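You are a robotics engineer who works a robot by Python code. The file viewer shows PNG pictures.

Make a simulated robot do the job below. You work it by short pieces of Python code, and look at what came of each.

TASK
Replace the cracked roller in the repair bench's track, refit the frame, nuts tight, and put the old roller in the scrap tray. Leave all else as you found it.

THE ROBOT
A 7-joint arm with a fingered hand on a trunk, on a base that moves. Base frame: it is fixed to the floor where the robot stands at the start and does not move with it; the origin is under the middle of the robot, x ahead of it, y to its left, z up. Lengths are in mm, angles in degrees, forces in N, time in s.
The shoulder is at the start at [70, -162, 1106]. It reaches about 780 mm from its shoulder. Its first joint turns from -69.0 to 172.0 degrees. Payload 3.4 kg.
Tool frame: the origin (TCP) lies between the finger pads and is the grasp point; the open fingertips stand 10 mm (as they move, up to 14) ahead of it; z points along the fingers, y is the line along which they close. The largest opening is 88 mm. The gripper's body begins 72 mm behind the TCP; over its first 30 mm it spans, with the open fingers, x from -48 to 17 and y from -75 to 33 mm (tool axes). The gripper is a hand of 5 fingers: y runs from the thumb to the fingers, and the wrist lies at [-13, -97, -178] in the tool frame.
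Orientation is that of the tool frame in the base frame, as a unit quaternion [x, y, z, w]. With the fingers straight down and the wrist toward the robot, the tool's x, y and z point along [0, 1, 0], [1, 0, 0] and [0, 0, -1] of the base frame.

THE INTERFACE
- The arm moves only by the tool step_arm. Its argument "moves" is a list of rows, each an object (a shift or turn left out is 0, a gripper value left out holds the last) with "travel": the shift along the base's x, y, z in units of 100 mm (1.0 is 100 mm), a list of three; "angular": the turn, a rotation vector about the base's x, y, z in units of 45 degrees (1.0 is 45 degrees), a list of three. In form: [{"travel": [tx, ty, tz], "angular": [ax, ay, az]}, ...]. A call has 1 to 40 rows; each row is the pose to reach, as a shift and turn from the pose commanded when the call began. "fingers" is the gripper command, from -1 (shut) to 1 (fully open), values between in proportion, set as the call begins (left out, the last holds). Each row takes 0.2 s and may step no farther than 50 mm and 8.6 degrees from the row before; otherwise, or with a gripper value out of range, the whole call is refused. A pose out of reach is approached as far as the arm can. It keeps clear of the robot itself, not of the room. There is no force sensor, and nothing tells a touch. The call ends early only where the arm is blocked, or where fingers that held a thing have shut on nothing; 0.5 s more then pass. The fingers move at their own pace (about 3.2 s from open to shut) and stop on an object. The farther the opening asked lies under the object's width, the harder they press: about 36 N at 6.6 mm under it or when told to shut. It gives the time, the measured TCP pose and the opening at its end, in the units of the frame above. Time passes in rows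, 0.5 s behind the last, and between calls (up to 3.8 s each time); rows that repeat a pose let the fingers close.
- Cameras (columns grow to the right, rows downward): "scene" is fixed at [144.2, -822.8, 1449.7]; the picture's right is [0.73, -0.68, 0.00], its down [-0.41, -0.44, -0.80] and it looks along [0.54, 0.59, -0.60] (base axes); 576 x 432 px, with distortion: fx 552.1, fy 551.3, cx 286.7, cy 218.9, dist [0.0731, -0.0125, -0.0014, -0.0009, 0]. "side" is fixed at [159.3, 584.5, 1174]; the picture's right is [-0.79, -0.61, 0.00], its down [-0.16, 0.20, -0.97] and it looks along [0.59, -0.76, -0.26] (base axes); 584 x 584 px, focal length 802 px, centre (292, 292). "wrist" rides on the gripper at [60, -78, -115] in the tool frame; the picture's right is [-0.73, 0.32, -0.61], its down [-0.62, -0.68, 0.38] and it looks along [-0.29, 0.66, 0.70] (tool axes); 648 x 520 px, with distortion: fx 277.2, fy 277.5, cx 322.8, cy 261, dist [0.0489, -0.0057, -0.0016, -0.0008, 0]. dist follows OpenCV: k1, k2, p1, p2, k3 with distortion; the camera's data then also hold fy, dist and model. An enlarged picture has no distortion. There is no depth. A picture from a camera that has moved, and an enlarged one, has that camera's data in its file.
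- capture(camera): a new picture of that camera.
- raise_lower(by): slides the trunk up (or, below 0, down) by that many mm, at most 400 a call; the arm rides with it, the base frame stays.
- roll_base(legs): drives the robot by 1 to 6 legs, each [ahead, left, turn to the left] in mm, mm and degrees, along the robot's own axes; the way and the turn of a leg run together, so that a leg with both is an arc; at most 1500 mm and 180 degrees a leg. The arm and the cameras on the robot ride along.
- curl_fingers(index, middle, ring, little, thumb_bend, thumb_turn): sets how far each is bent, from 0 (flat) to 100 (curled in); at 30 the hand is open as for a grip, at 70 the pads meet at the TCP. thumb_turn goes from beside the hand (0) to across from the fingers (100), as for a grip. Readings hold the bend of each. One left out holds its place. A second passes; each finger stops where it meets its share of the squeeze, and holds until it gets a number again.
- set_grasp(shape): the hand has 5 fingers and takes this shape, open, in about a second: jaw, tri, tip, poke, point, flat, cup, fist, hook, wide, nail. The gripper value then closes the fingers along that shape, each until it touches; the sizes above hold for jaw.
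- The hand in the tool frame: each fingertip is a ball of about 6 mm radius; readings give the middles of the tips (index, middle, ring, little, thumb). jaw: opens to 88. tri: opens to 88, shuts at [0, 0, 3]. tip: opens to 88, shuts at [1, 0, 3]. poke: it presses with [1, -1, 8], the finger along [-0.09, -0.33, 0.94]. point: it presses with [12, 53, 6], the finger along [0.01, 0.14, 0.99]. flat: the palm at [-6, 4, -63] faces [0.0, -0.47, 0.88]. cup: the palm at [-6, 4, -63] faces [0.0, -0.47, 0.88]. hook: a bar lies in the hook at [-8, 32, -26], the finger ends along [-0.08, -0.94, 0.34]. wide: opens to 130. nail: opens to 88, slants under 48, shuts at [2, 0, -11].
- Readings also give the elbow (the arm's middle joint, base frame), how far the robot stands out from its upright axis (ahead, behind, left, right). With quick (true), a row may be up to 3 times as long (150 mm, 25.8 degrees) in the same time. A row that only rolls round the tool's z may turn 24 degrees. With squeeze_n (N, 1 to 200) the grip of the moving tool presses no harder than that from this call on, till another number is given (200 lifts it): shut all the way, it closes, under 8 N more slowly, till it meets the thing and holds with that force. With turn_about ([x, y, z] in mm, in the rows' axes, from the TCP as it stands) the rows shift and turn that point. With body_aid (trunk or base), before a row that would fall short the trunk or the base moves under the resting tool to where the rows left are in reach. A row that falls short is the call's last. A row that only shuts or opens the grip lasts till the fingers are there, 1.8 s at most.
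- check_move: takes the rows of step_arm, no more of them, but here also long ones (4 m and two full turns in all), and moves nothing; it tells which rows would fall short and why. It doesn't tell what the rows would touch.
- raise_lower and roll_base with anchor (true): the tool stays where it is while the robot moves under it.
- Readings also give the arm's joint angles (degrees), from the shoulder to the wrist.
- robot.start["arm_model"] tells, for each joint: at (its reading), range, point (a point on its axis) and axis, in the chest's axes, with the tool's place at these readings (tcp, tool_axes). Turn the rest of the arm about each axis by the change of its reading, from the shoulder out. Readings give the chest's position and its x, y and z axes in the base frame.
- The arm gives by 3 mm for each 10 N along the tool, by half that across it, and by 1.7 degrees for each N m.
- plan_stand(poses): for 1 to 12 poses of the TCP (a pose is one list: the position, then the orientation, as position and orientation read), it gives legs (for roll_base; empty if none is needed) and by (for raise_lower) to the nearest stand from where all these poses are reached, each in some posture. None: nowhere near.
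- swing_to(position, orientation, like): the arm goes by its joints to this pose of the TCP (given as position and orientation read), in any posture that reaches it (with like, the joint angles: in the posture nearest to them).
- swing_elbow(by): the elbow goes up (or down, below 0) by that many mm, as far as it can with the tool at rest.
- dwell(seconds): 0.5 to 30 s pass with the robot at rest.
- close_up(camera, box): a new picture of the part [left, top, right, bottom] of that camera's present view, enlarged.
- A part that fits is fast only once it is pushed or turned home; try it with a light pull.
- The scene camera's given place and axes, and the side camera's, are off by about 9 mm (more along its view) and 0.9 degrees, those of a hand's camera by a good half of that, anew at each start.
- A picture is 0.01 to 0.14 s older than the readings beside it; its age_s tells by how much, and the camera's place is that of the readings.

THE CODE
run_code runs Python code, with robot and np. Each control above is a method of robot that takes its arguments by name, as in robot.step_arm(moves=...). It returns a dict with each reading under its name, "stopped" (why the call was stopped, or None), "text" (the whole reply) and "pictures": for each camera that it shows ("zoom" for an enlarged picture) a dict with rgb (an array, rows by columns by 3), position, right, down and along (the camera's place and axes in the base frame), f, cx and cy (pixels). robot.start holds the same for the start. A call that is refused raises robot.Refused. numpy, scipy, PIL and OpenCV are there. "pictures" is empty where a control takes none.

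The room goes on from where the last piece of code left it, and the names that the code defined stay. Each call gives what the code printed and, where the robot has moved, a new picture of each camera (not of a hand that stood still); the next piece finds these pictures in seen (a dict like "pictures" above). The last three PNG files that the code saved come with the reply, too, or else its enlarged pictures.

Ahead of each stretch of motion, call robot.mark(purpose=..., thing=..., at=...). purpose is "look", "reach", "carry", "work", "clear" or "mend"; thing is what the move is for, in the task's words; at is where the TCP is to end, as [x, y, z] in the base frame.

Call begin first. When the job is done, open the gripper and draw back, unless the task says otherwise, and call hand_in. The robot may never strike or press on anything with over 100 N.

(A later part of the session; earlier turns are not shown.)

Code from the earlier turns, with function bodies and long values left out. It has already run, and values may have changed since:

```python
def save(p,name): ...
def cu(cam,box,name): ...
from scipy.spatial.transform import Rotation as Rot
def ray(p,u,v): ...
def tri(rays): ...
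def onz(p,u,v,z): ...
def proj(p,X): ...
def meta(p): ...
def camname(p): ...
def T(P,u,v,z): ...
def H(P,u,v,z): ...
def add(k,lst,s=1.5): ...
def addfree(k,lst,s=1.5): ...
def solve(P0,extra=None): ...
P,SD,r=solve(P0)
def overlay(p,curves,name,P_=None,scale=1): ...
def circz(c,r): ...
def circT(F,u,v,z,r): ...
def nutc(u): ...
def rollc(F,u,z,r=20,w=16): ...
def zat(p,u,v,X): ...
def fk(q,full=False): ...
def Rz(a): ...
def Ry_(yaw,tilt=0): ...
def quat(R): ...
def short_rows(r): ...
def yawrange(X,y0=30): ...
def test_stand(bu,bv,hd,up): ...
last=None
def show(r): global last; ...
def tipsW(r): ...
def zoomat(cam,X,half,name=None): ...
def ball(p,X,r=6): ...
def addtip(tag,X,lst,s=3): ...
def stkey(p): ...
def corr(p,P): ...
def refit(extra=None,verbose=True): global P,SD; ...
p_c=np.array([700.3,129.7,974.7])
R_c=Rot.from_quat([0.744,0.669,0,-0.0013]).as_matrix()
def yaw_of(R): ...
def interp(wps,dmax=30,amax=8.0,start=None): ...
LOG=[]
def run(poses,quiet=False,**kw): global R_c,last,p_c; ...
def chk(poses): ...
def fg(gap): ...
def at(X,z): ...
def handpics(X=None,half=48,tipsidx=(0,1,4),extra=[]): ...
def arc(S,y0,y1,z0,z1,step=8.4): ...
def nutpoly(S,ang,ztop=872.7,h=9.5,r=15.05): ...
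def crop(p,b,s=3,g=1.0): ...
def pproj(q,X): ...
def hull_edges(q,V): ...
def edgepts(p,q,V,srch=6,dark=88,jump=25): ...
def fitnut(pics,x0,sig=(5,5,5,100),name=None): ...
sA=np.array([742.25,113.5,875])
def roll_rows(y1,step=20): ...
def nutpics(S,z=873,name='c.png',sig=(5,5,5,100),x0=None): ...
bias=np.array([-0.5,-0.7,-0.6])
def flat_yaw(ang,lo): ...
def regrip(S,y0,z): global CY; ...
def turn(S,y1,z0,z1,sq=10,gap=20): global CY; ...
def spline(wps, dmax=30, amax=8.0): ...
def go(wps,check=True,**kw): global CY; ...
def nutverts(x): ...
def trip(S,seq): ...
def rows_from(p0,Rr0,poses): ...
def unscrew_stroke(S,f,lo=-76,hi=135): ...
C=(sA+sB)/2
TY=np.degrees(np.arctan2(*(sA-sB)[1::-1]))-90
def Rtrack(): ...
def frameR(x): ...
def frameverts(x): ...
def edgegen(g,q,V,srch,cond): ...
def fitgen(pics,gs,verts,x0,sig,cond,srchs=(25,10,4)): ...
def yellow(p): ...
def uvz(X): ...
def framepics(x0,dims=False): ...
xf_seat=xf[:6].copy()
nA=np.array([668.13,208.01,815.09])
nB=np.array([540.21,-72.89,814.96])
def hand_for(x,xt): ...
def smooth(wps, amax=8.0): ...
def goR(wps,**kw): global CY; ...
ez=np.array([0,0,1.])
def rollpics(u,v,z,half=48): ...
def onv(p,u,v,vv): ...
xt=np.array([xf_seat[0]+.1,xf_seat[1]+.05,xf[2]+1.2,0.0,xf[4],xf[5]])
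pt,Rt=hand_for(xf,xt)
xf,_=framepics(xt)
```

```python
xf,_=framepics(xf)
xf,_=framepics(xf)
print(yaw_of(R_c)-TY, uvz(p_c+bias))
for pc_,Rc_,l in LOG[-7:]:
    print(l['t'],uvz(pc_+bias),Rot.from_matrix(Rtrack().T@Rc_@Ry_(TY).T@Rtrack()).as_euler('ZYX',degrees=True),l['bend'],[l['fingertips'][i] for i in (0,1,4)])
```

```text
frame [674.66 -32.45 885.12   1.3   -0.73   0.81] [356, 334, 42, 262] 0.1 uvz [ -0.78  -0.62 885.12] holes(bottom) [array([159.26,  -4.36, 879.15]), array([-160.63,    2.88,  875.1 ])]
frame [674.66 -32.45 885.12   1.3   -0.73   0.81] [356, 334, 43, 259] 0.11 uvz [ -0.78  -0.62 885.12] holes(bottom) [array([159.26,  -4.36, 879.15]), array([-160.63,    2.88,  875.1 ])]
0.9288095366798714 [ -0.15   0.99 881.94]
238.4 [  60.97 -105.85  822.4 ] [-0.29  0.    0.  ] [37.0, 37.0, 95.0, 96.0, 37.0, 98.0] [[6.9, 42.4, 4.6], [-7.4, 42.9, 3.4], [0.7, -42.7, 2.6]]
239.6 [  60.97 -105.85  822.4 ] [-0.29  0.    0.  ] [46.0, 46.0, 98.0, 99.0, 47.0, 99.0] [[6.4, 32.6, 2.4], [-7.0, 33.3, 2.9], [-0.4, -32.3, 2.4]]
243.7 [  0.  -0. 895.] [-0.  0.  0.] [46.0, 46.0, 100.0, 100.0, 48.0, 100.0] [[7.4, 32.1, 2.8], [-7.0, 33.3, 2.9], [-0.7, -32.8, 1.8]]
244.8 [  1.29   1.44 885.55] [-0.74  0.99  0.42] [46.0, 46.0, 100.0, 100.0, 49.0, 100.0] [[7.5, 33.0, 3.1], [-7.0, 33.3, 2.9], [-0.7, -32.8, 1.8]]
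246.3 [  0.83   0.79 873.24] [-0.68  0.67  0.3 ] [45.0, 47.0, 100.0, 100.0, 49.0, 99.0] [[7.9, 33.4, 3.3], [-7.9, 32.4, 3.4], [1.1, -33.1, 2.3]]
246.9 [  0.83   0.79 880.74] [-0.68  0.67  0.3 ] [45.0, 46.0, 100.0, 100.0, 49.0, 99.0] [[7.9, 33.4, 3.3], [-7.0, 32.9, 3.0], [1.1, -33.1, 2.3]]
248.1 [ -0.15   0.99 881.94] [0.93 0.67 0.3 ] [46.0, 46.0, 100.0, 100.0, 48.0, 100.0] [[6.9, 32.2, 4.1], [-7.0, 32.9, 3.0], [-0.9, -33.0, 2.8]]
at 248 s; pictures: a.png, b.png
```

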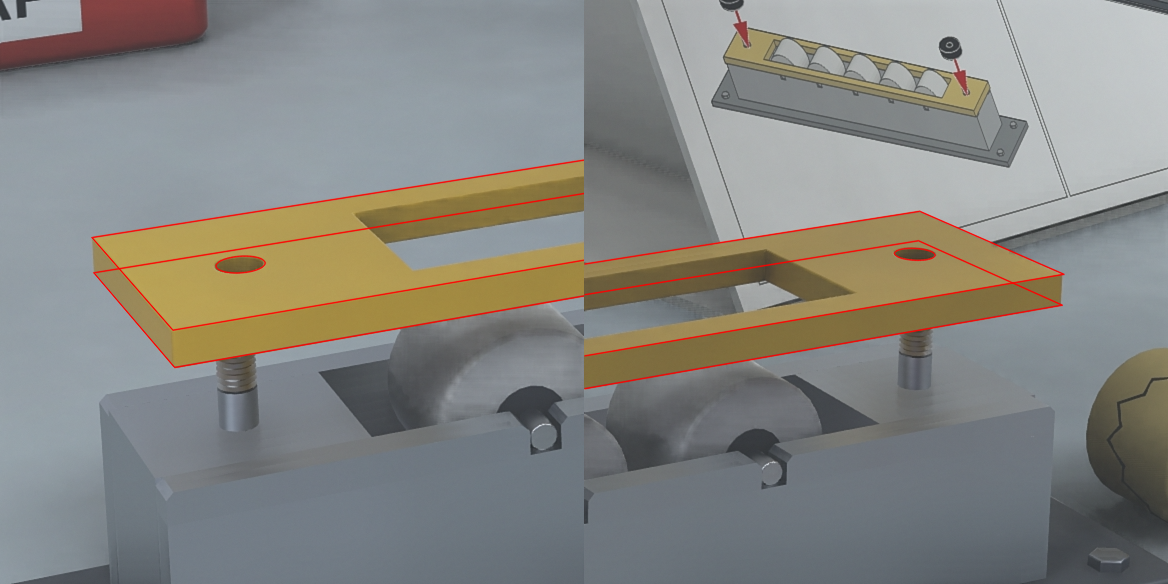

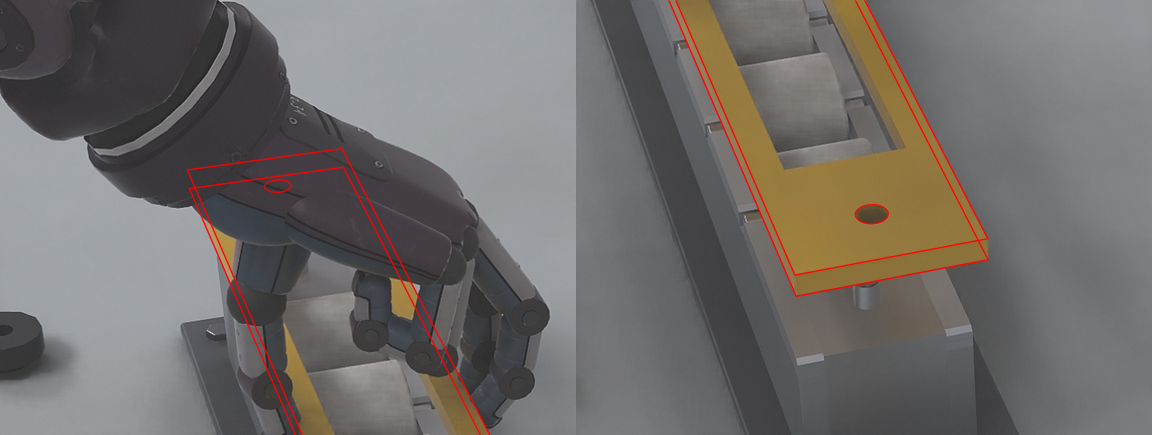

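```python
xt=np.array([xf_seat[0],xf_seat[1],xf[2]-.3,0.08,xf[4],xf[5]])
pt,Rt=hand_for(xf,xt)
r=run(interp([(pt,Rt,2)],amax=.35),quiet=True)
xf,_=framepics(xt)
```

```text
err [-0.4  0.4  0.7] [-0.24 -0.07  0.17] gap 52.4 stop None
frame [675.49 -31.86 884.3   -0.3   -3.33   0.26] [348, 331, 17, 274] 0.12 uvz [  0.1   -0.12 884.3 ] holes(bottom) [array([160.29,   0.7 , 885.62]), array([-159.16,   -1.  ,  867.  ])]
at 249 s; pictures: scene, wrist, side, a.png, b.png
```

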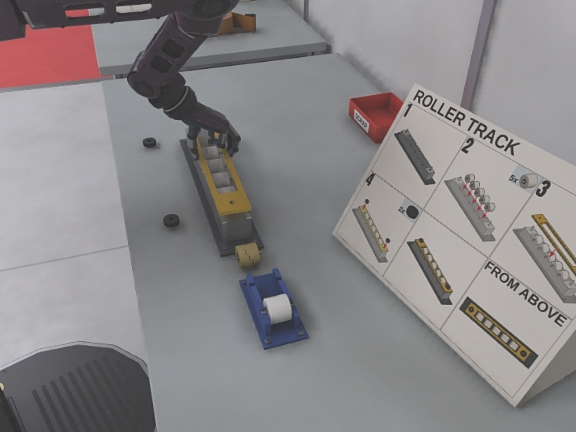

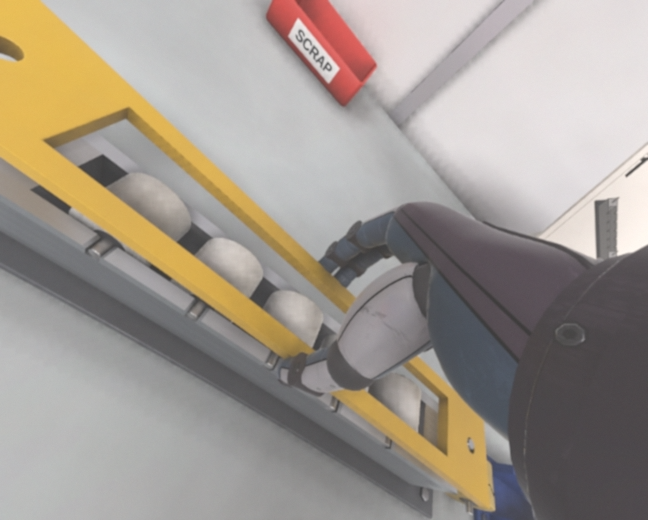

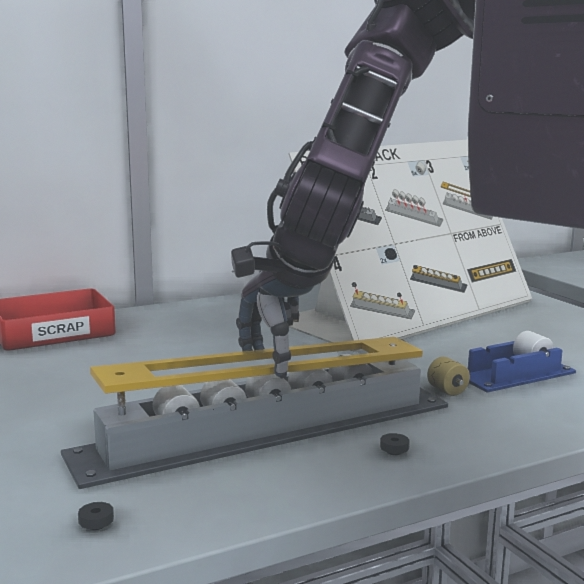

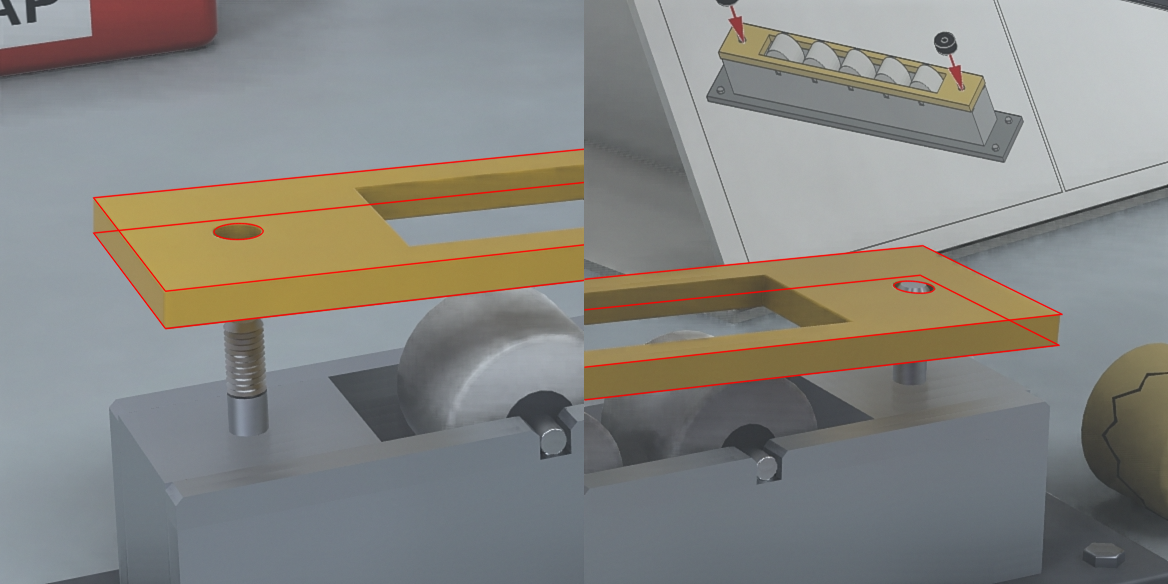

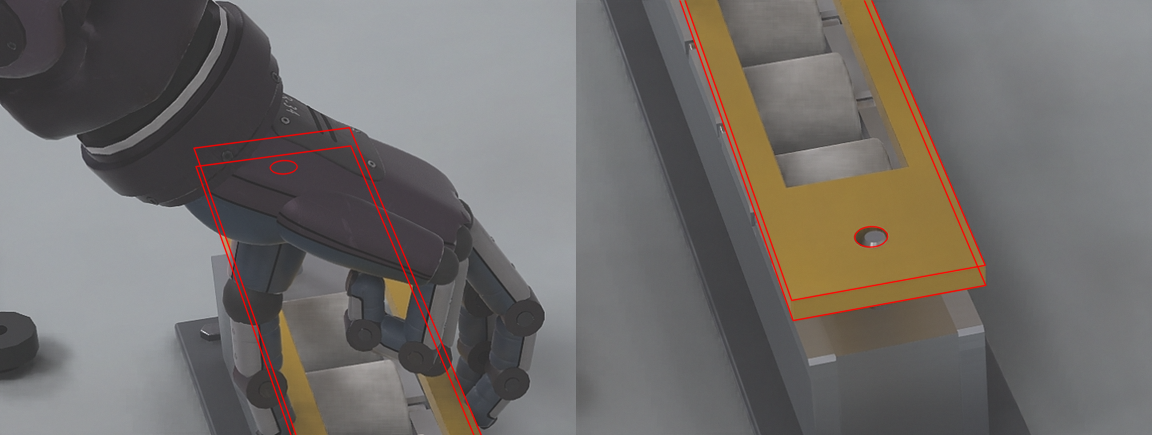

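```python
xt=np.array([*T(P,-0.2,-0.1,877.5),-0.05,-1.0,0.1])
pt,Rt=hand_for(xf,xt)
r=run(interp([(pt,Rt,1.4)]),quiet=True)
xf,_=framepics(xt)
```

```text
err [-0.4  0.4  0.2] [-0.01  0.02 -0.17] gap 52.4 stop None
frame [676.53 -31.94 877.27  -0.36  -2.21   0.24] [354, 330, 23, 231] 0.11 uvz [  0.47   0.87 877.27] holes(bottom) [array([160.65,   1.84, 875.44]), array([-159.1 ,   -0.16,  863.11])]
at 251 s; pictures: scene, wrist, side, a.png, b.png
```

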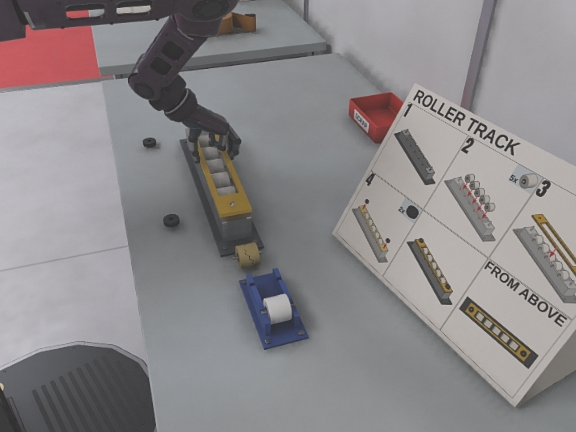

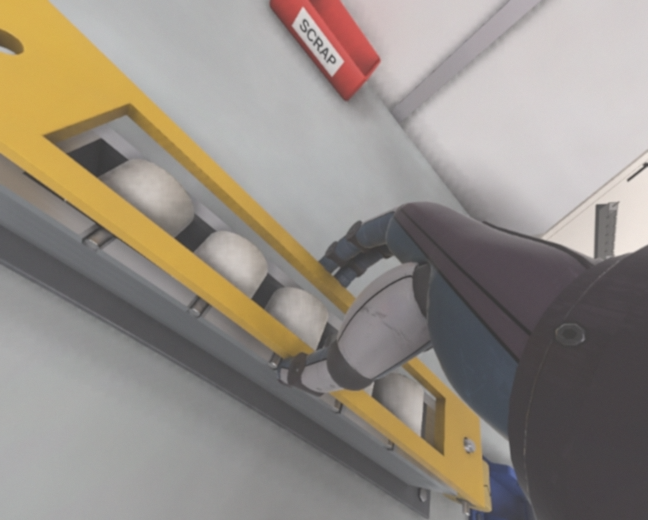

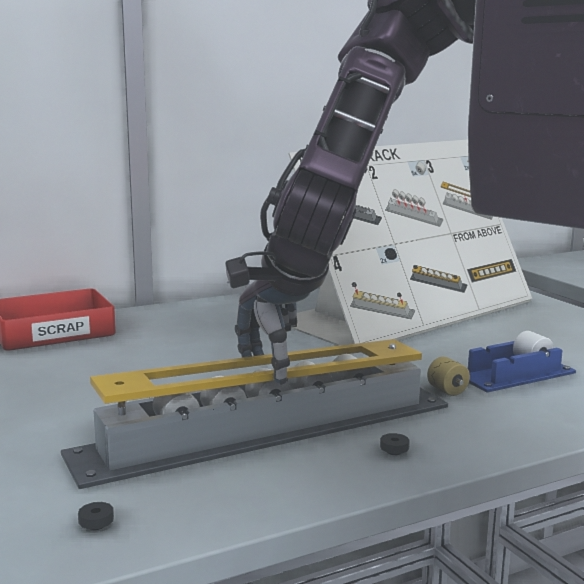

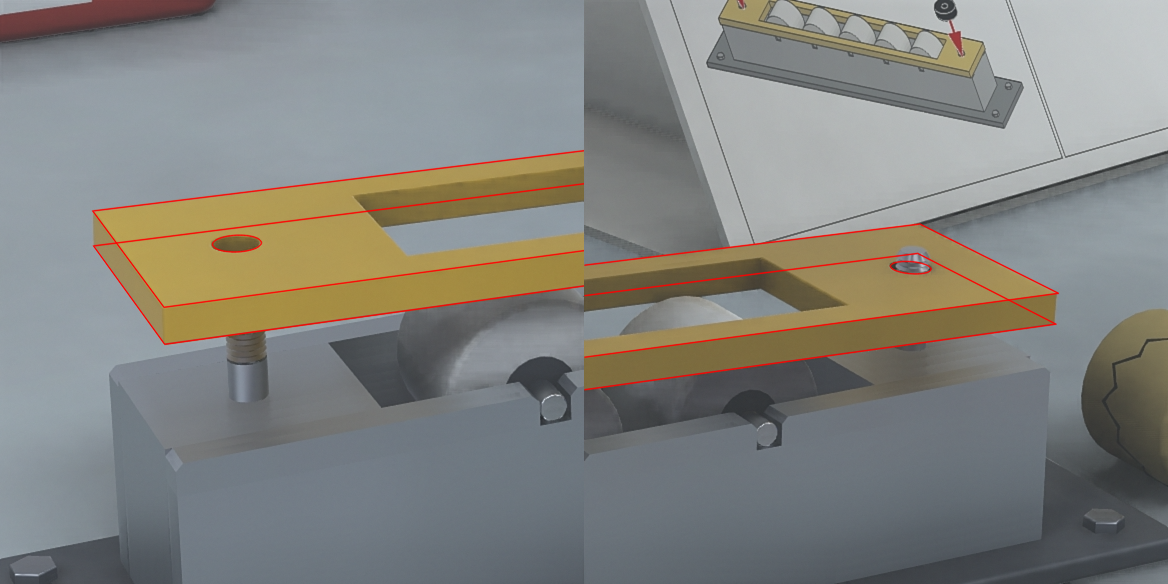

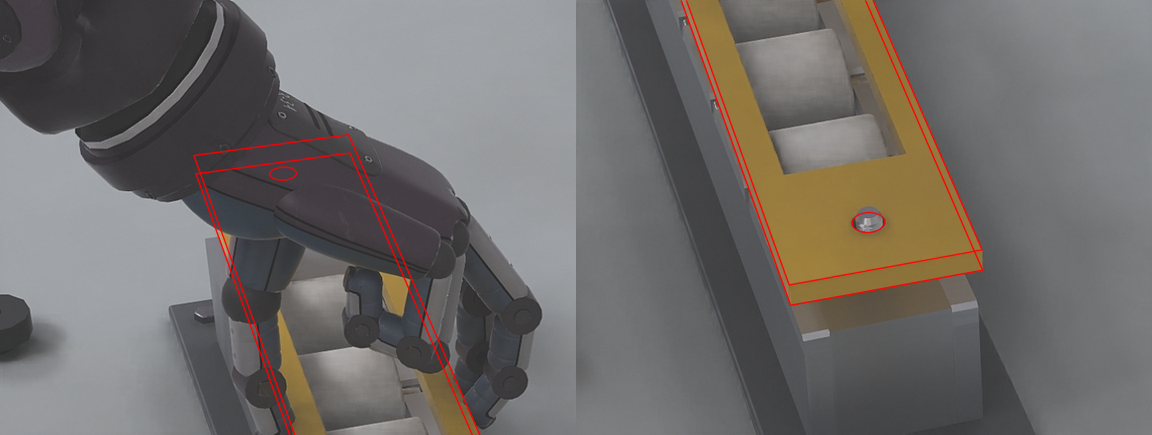

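```python
xt=np.array([*T(P,-0.3,-0.15,xf[2]),0.02,xf[4],xf[5]])
pt,Rt=hand_for(xf,xt)
r=run(interp([(pt,Rt,.5)]),quiet=True)
xf,_=framepics(xt)
```

```text
err [-0.4  0.7  0.8] [0.1  0.1  0.21] gap 52.4 stop None
frame [674.99 -32.35 877.86   0.18   0.58   0.3 ] [351, 336, 35, 250] 0.12 uvz [ -0.55  -0.36 877.86] holes(bottom) [array([159.36,  -0.92, 868.23]), array([-160.62,    0.11,  871.49])]
at 252 s; pictures: scene, wrist, side, a.png, b.png
```

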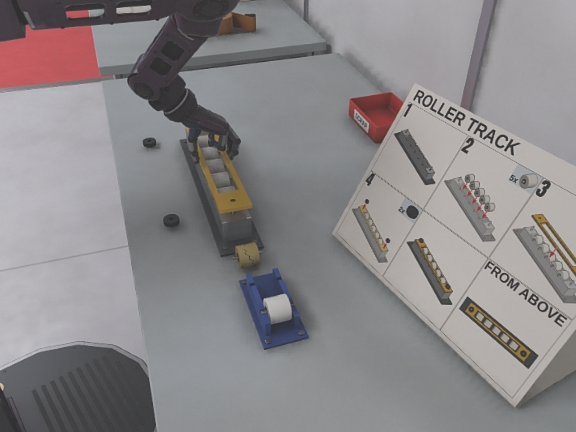

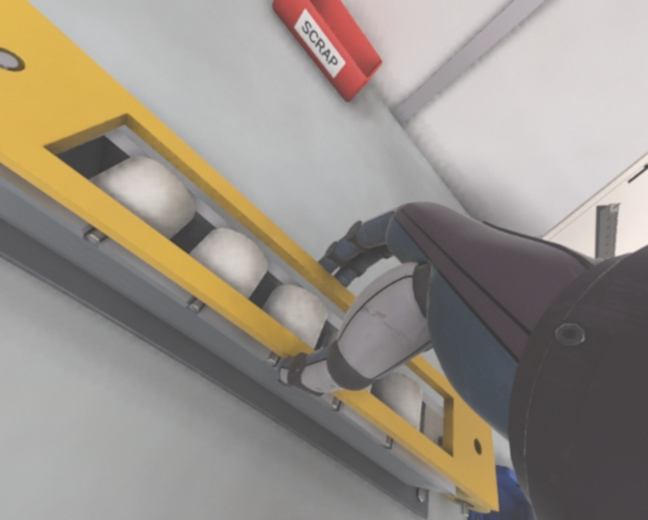

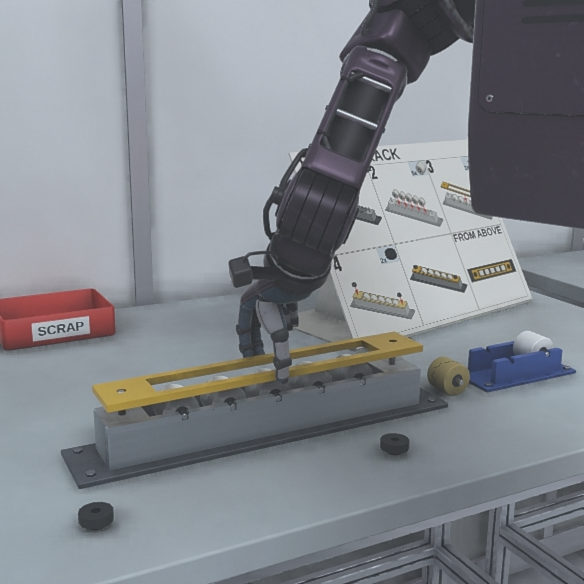

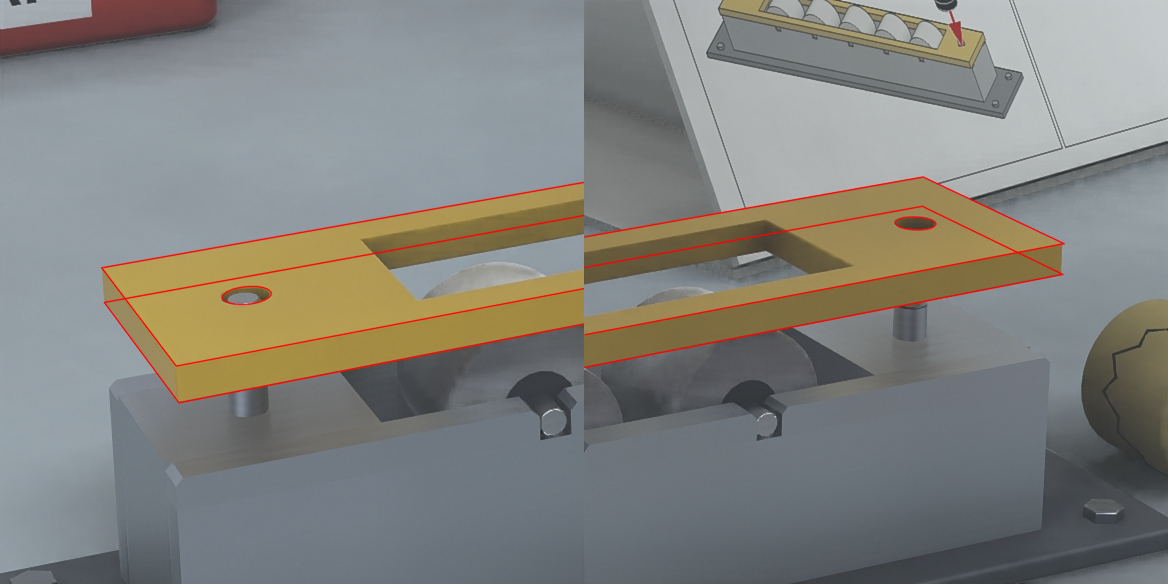

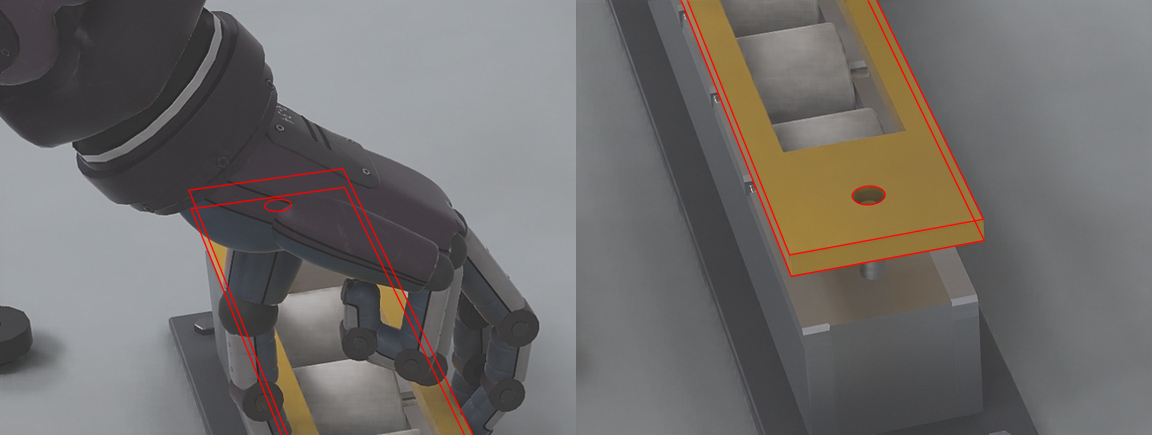

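```python
robot.mark(purpose='carry',thing='frame',at=at(C,857).tolist())
xt=np.array([*T(P,-0.2,-0.2,858.8),0.1,0.4,0.1])
pt,Rt=hand_for(xf,xt)
r=run(interp([(pt,Rt,2.5)]),quiet=True)
xf,_=framepics(xf_seat)
```

```text
err [0.5 0.3 3.7] [ 0.01 -0.05  0.05] gap 51.9 stop None
frame [674.94 -32.34 863.4    0.32  -1.39  -0.19] [325, 266, 28, 260] 0.19 uvz [ -0.56  -0.42 863.4 ] holes(bottom) [array([159.58,  -1.29, 859.3 ]), array([-160.32,    0.5 ,  851.51])]
at 254 s; pictures: scene, wrist, side, a.png, b.png
```

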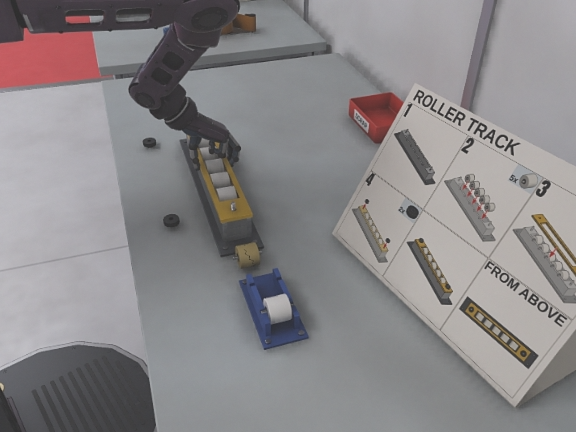

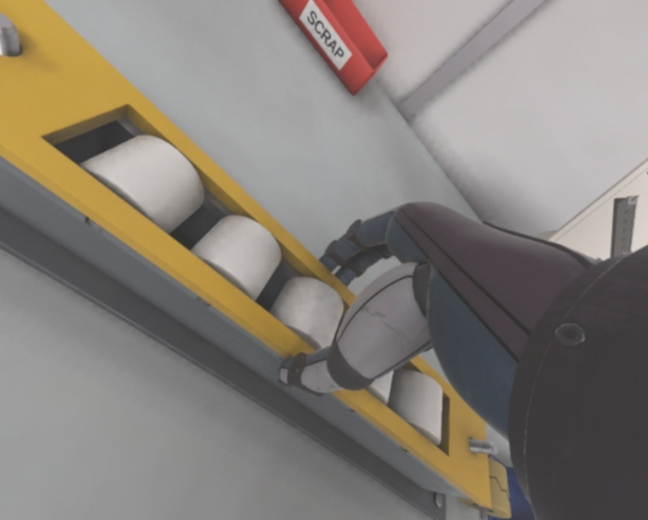

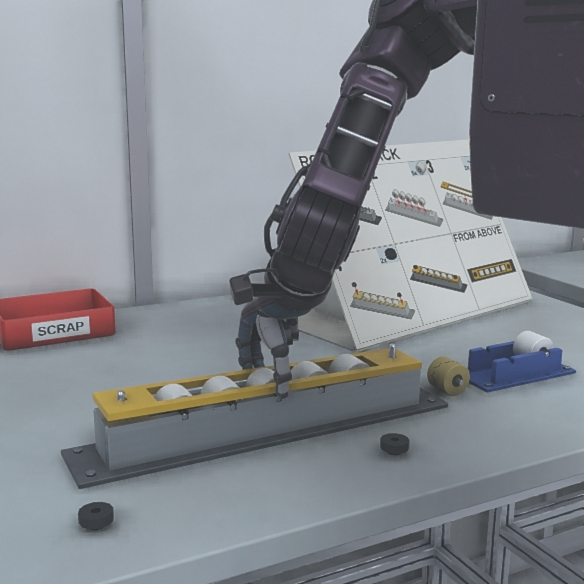

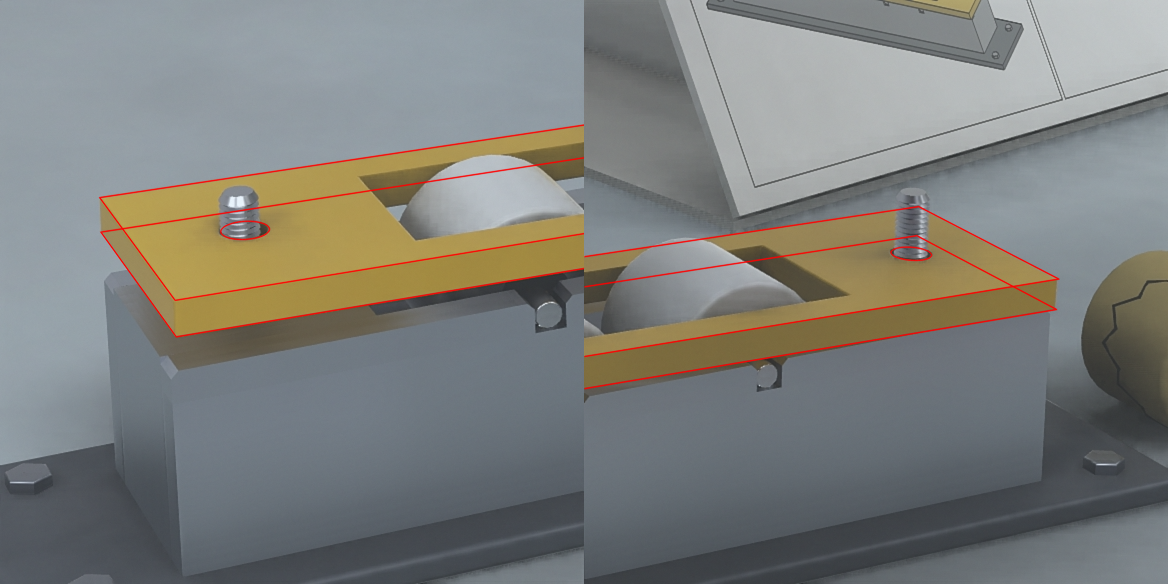

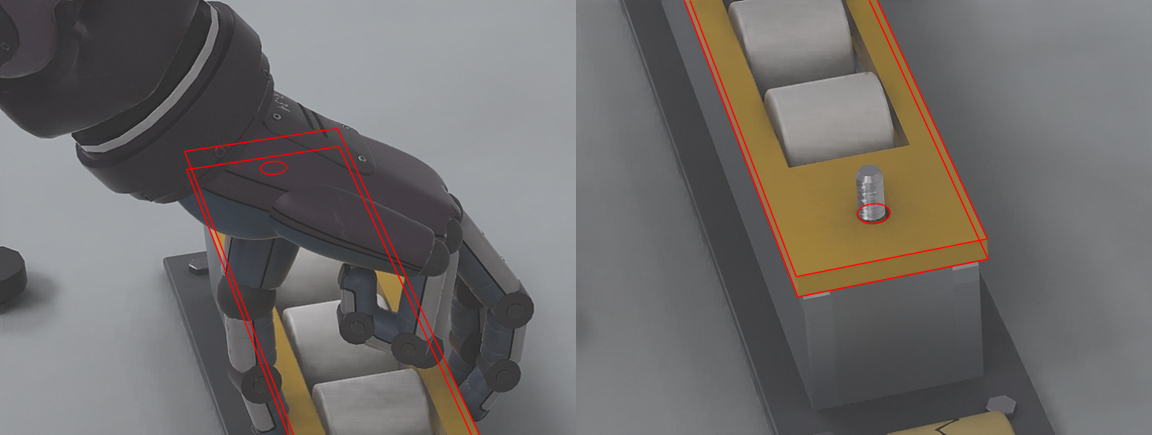

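```python
robot.mark(purpose='mend',thing='frame',at=at(C,857).tolist())
xt=np.array([*T(P,-0.05,0.05,xf[2]),-0.03,xf[4],xf[5]])
pt,Rt=hand_for(xf,xt)
r=run(interp([(p_c+3*ez,R_c,3),(pt+3*ez,Rt,.3)]),quiet=True)
xf,_=framepics(xf_seat+[0,0,3,0,-.7,0])
```

```text
err [-0.1 -0.3 -0.3] [ 0.16 -0.1  -0.11] gap 52.3 stop None
frame [675.77 -32.19 861.09  -0.04  -0.65  -0.13] [251, 282, 24, 266] 0.24 uvz [ -0.08   0.28 861.09] holes(bottom) [array([160.  ,   0.42, 854.91]), array([-159.98,    0.17,  851.28])]
at 254 s; pictures: scene, wrist, side, a.png, b.png
```

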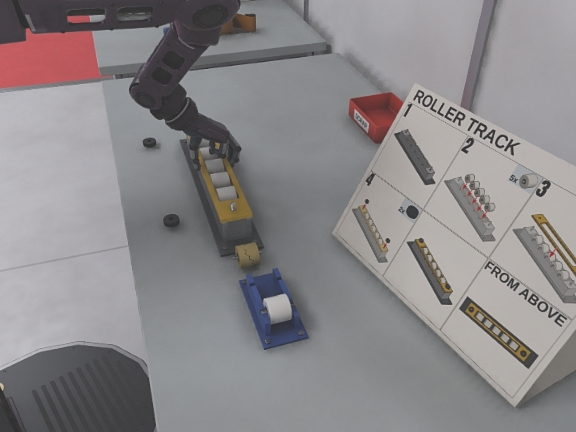

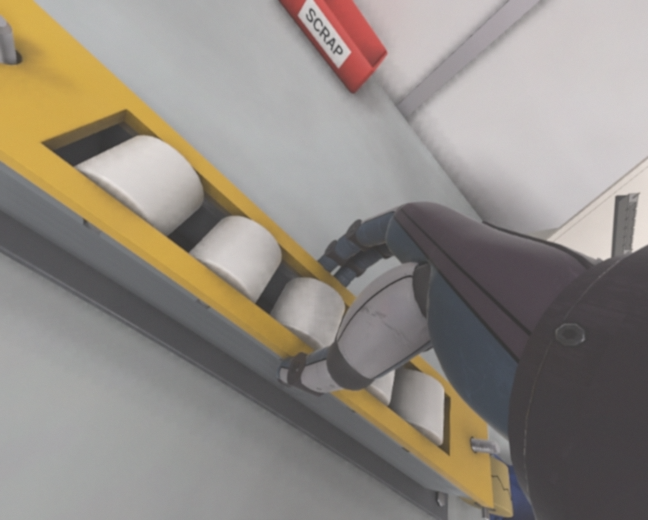

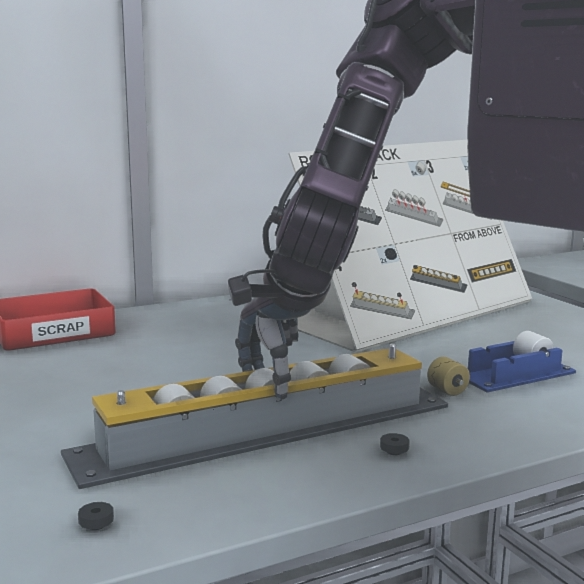

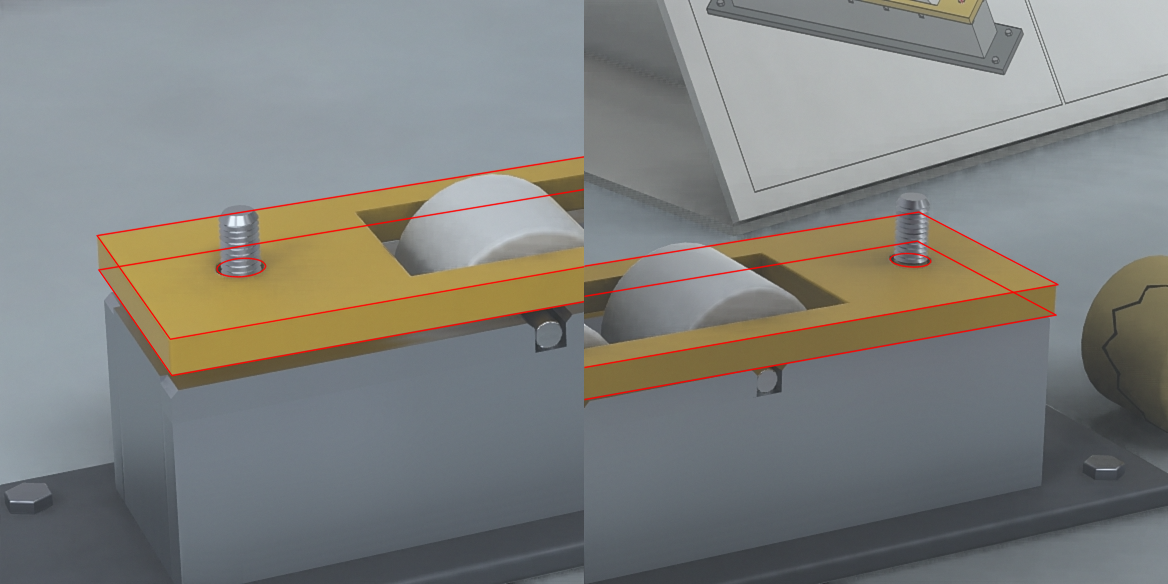

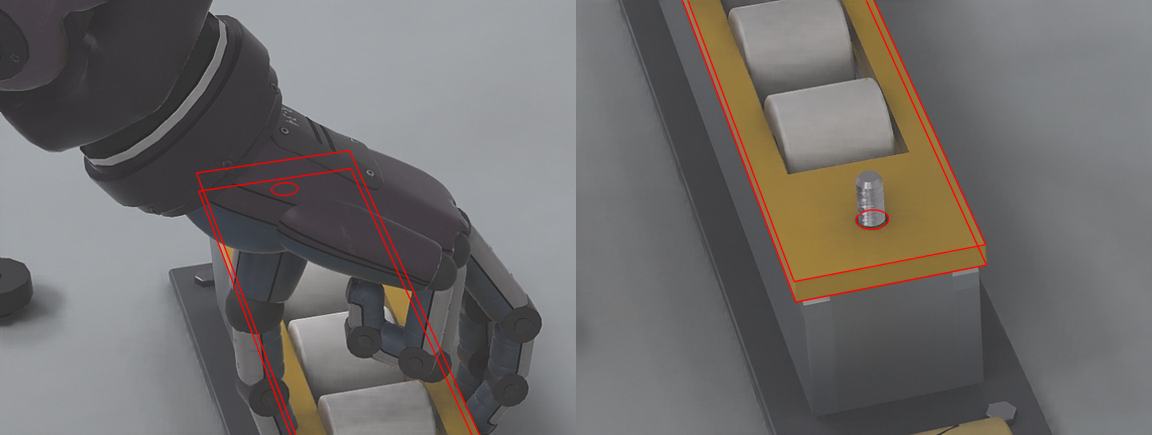

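```python
robot.mark(purpose='carry',thing='frame',at=at(C,857).tolist())
r=run(interp([(p_c-2.6*ez,R_c,1.3)]),quiet=True)
xf,_=framepics(xf_seat)
assert abs(xf[2]-xf_seat[2])<.4
robot.mark(purpose='clear',thing='frame',at=at(C,857).tolist())
r=run([(p_c,R_c)],quiet=True,fingers=fg(70))
xf,_=framepics(xf_seat)
fA=fitnut([zoomat('side',nA,48),zoomat('scene',nA,48)],[*nA,0],sig=(5,5,.3,100));fB=fitnut([zoomat('side',nB,48),zoomat('scene',nB,48)],[*nB,0],sig=(5,5,.3,100),name='c.png')
print(fA,fB);fA=fA[0];fB=fB[0]
```

```text
err [-1.1  0.1  1.5] [ 0.16 -0.1  -0.11] gap 52.4 stop None
frame [675.53 -31.26 859.17  -0.08  -0.04  -0.16] [309, 288, 23, 261] 0.15 uvz [  0.66  -0.33 859.17] holes(bottom) [array([160.67,  -0.09, 851.29]), array([-159.33,   -0.52,  851.05])]
   err [-1.3 -0.3  1. ] [ 0.16 -0.1  -0.11] gap 70.8 stop None
frame [675.58 -31.3  859.16  -0.08  -0.04  -0.16] [309, 288, 41, 257] 0.15 uvz [  0.65  -0.27 859.16] holes(bottom) [array([160.66,  -0.02, 851.27]), array([-159.34,   -0.47,  851.05])]
(array([668.09, 208.06, 815.1 ,  29.9 ]), [217, 86], 0.07278337690968328) (array([540.32, -72.91, 814.97,  28.93]), [175, 102], 0.11629498205132904)
at 256 s; pictures: scene, wrist, side, a.png, b.png, c.png
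```

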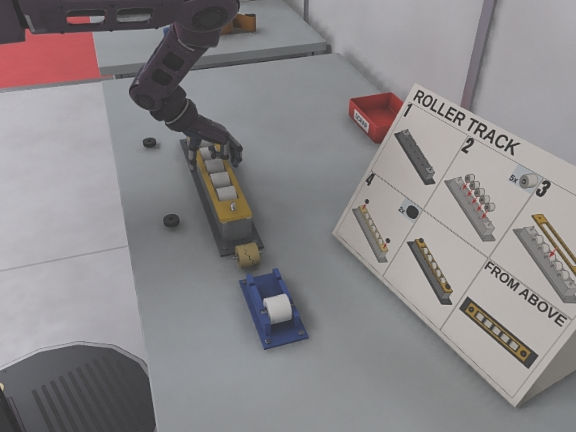

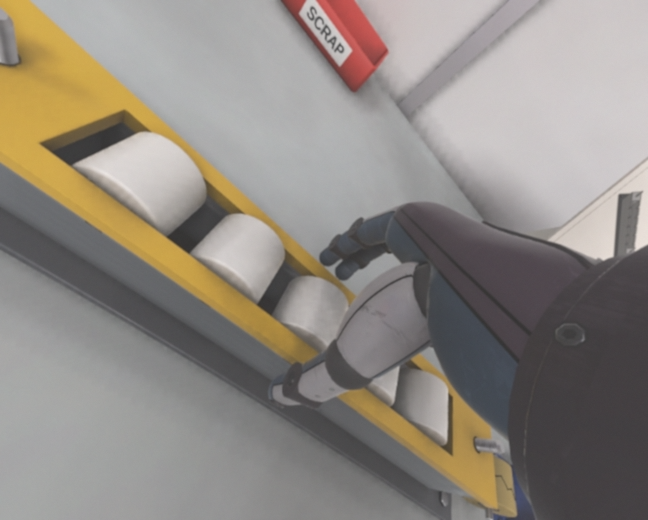

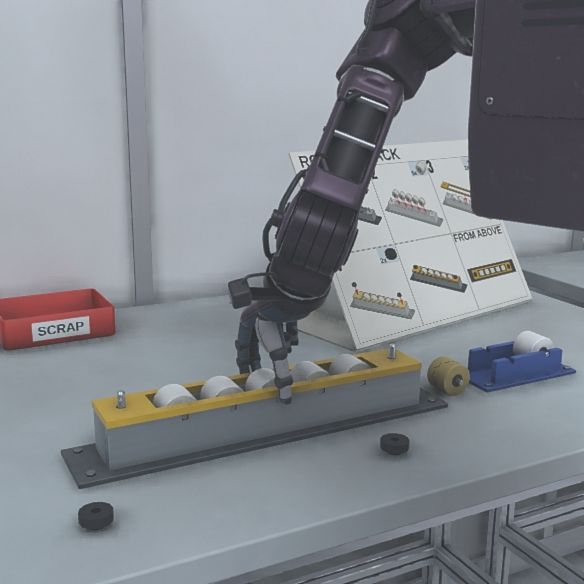

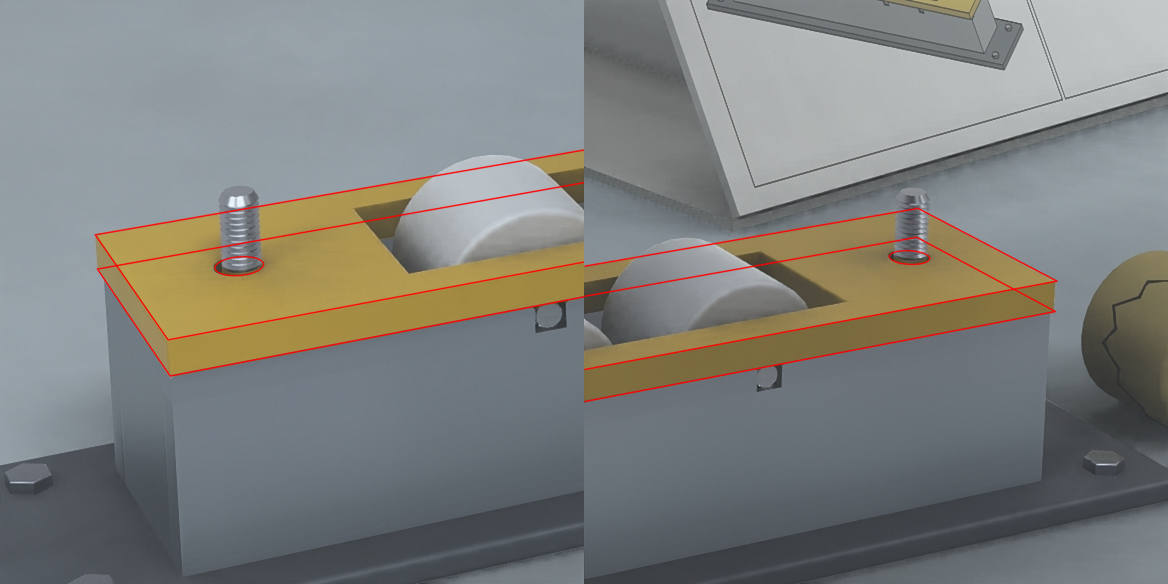

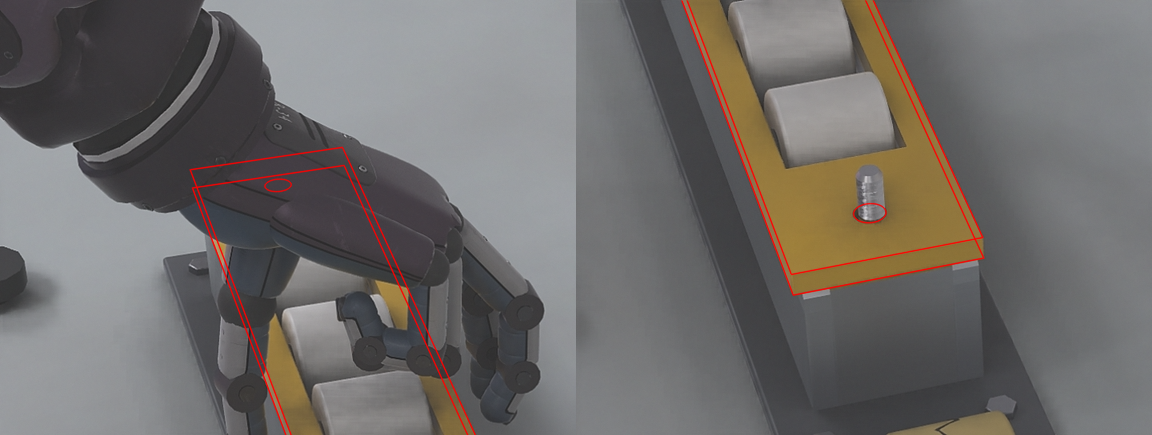

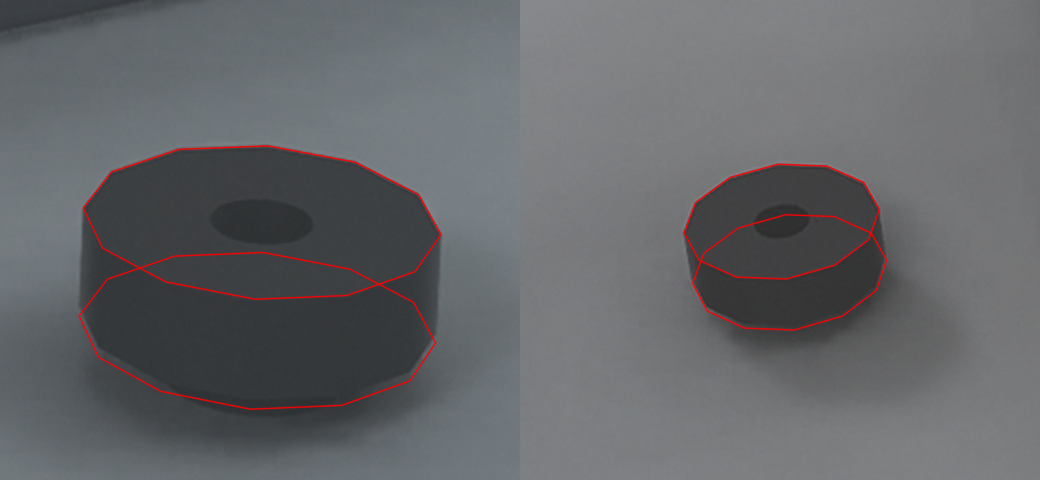

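```python
nA=fA[:3];nB=fB[:3]
robot.mark(purpose='reach',thing='first nut',at=at(nA,813.1).tolist())
r=goR([(p_c+24*ez,R_c,10),(T(P,30,-15,900),Ry_(TY+12))],quiet=True)
r=go([(T(P,160,-85,892),25),(at(nA,850),45,25),(at(nA,828),45,15),(at(nA,813.0),45,7)],fingers=fg(42),quiet=True)
r=run([(p_c,R_c)],fingers=fg(20),squeeze_n=10)
assert 19<r['finger_gap']<30
robot.mark(purpose='carry',thing='first nut',at=at(sA,876).tolist())
r=go([(at(nA,825),45,6),(at(nA,875),62,20),(at(nA*.5+sA*.5,905),90),(at(sA,903),118,20),(at(sA,890),120,6)])
f,pn=nutpics(sA,892,sig=(5,5,5,100,3,3),x0=[sA[0],sA[1],892,15,0,0]);print(f[:2]-sA[:2])
```

```text
every row is in reach
   err [-1.2  1.6  0.2] [-0.07  0.09 -0.12] gap 70.8 stop None
every row is in reach
   err [-1.8  2.7  0.3] [ 0.06 -0.15  0.08] gap 41.8 stop None
t 262.5 stop None pos [667.1, 211.5, 814.1] yaw 45.1 zax [ 0.  0. -1.] gap 24.6 bend [61.0, 59.0, 98.0, 100.0, 59.0, 100.0]
   tips [[8.1, 15.9, 2.6], [-7.1, 19.5, 2.8], [-20.9, -5.6, -51.3], [-31.6, -6.5, -56.8], [0.0, -18.7, 2.7]] q [69.8, 4.2, -118.9, 89.5, 26.1, -41.2, 72.0] chest [245.0, 103.6, 1245.6]
   err [-1.5  2.7  0.5] [ 0.02 -0.26  0.08] gap 24.6 stop None
every row is in reach
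t 266.3 stop None pos [741.2, 114.8, 890.7] yaw 120.1 zax [ 0.  0. -1.] gap 22.3 bend [61.0, 59.0, 100.0, 100.0, 60.0, 100.0]
   tips [[7.8, 15.8, 3.4], [-8.5, 18.4, 3.3], [-21.4, -4.0, -55.1], [-31.3, -5.4, -58.7], [0.0, -18.7, 2.7]] q [73.0, 5.9, -97.4, 49.0, 122.0, -70.1, -93.8] chest [245.2, 105.7, 1246.7]
   err [-1.5  0.6  0.1] [ 0.25 -0.05  0.13] gap 22.3 stop None
nut (array([744.27, 117.79, 893.16,   7.79,  -0.72,  -0.59]), [105, 78], 0.17251816771266704)
[2.02 4.29]
at 266 s; pictures: scene, wrist, side, a.png, b.png, c.png
```

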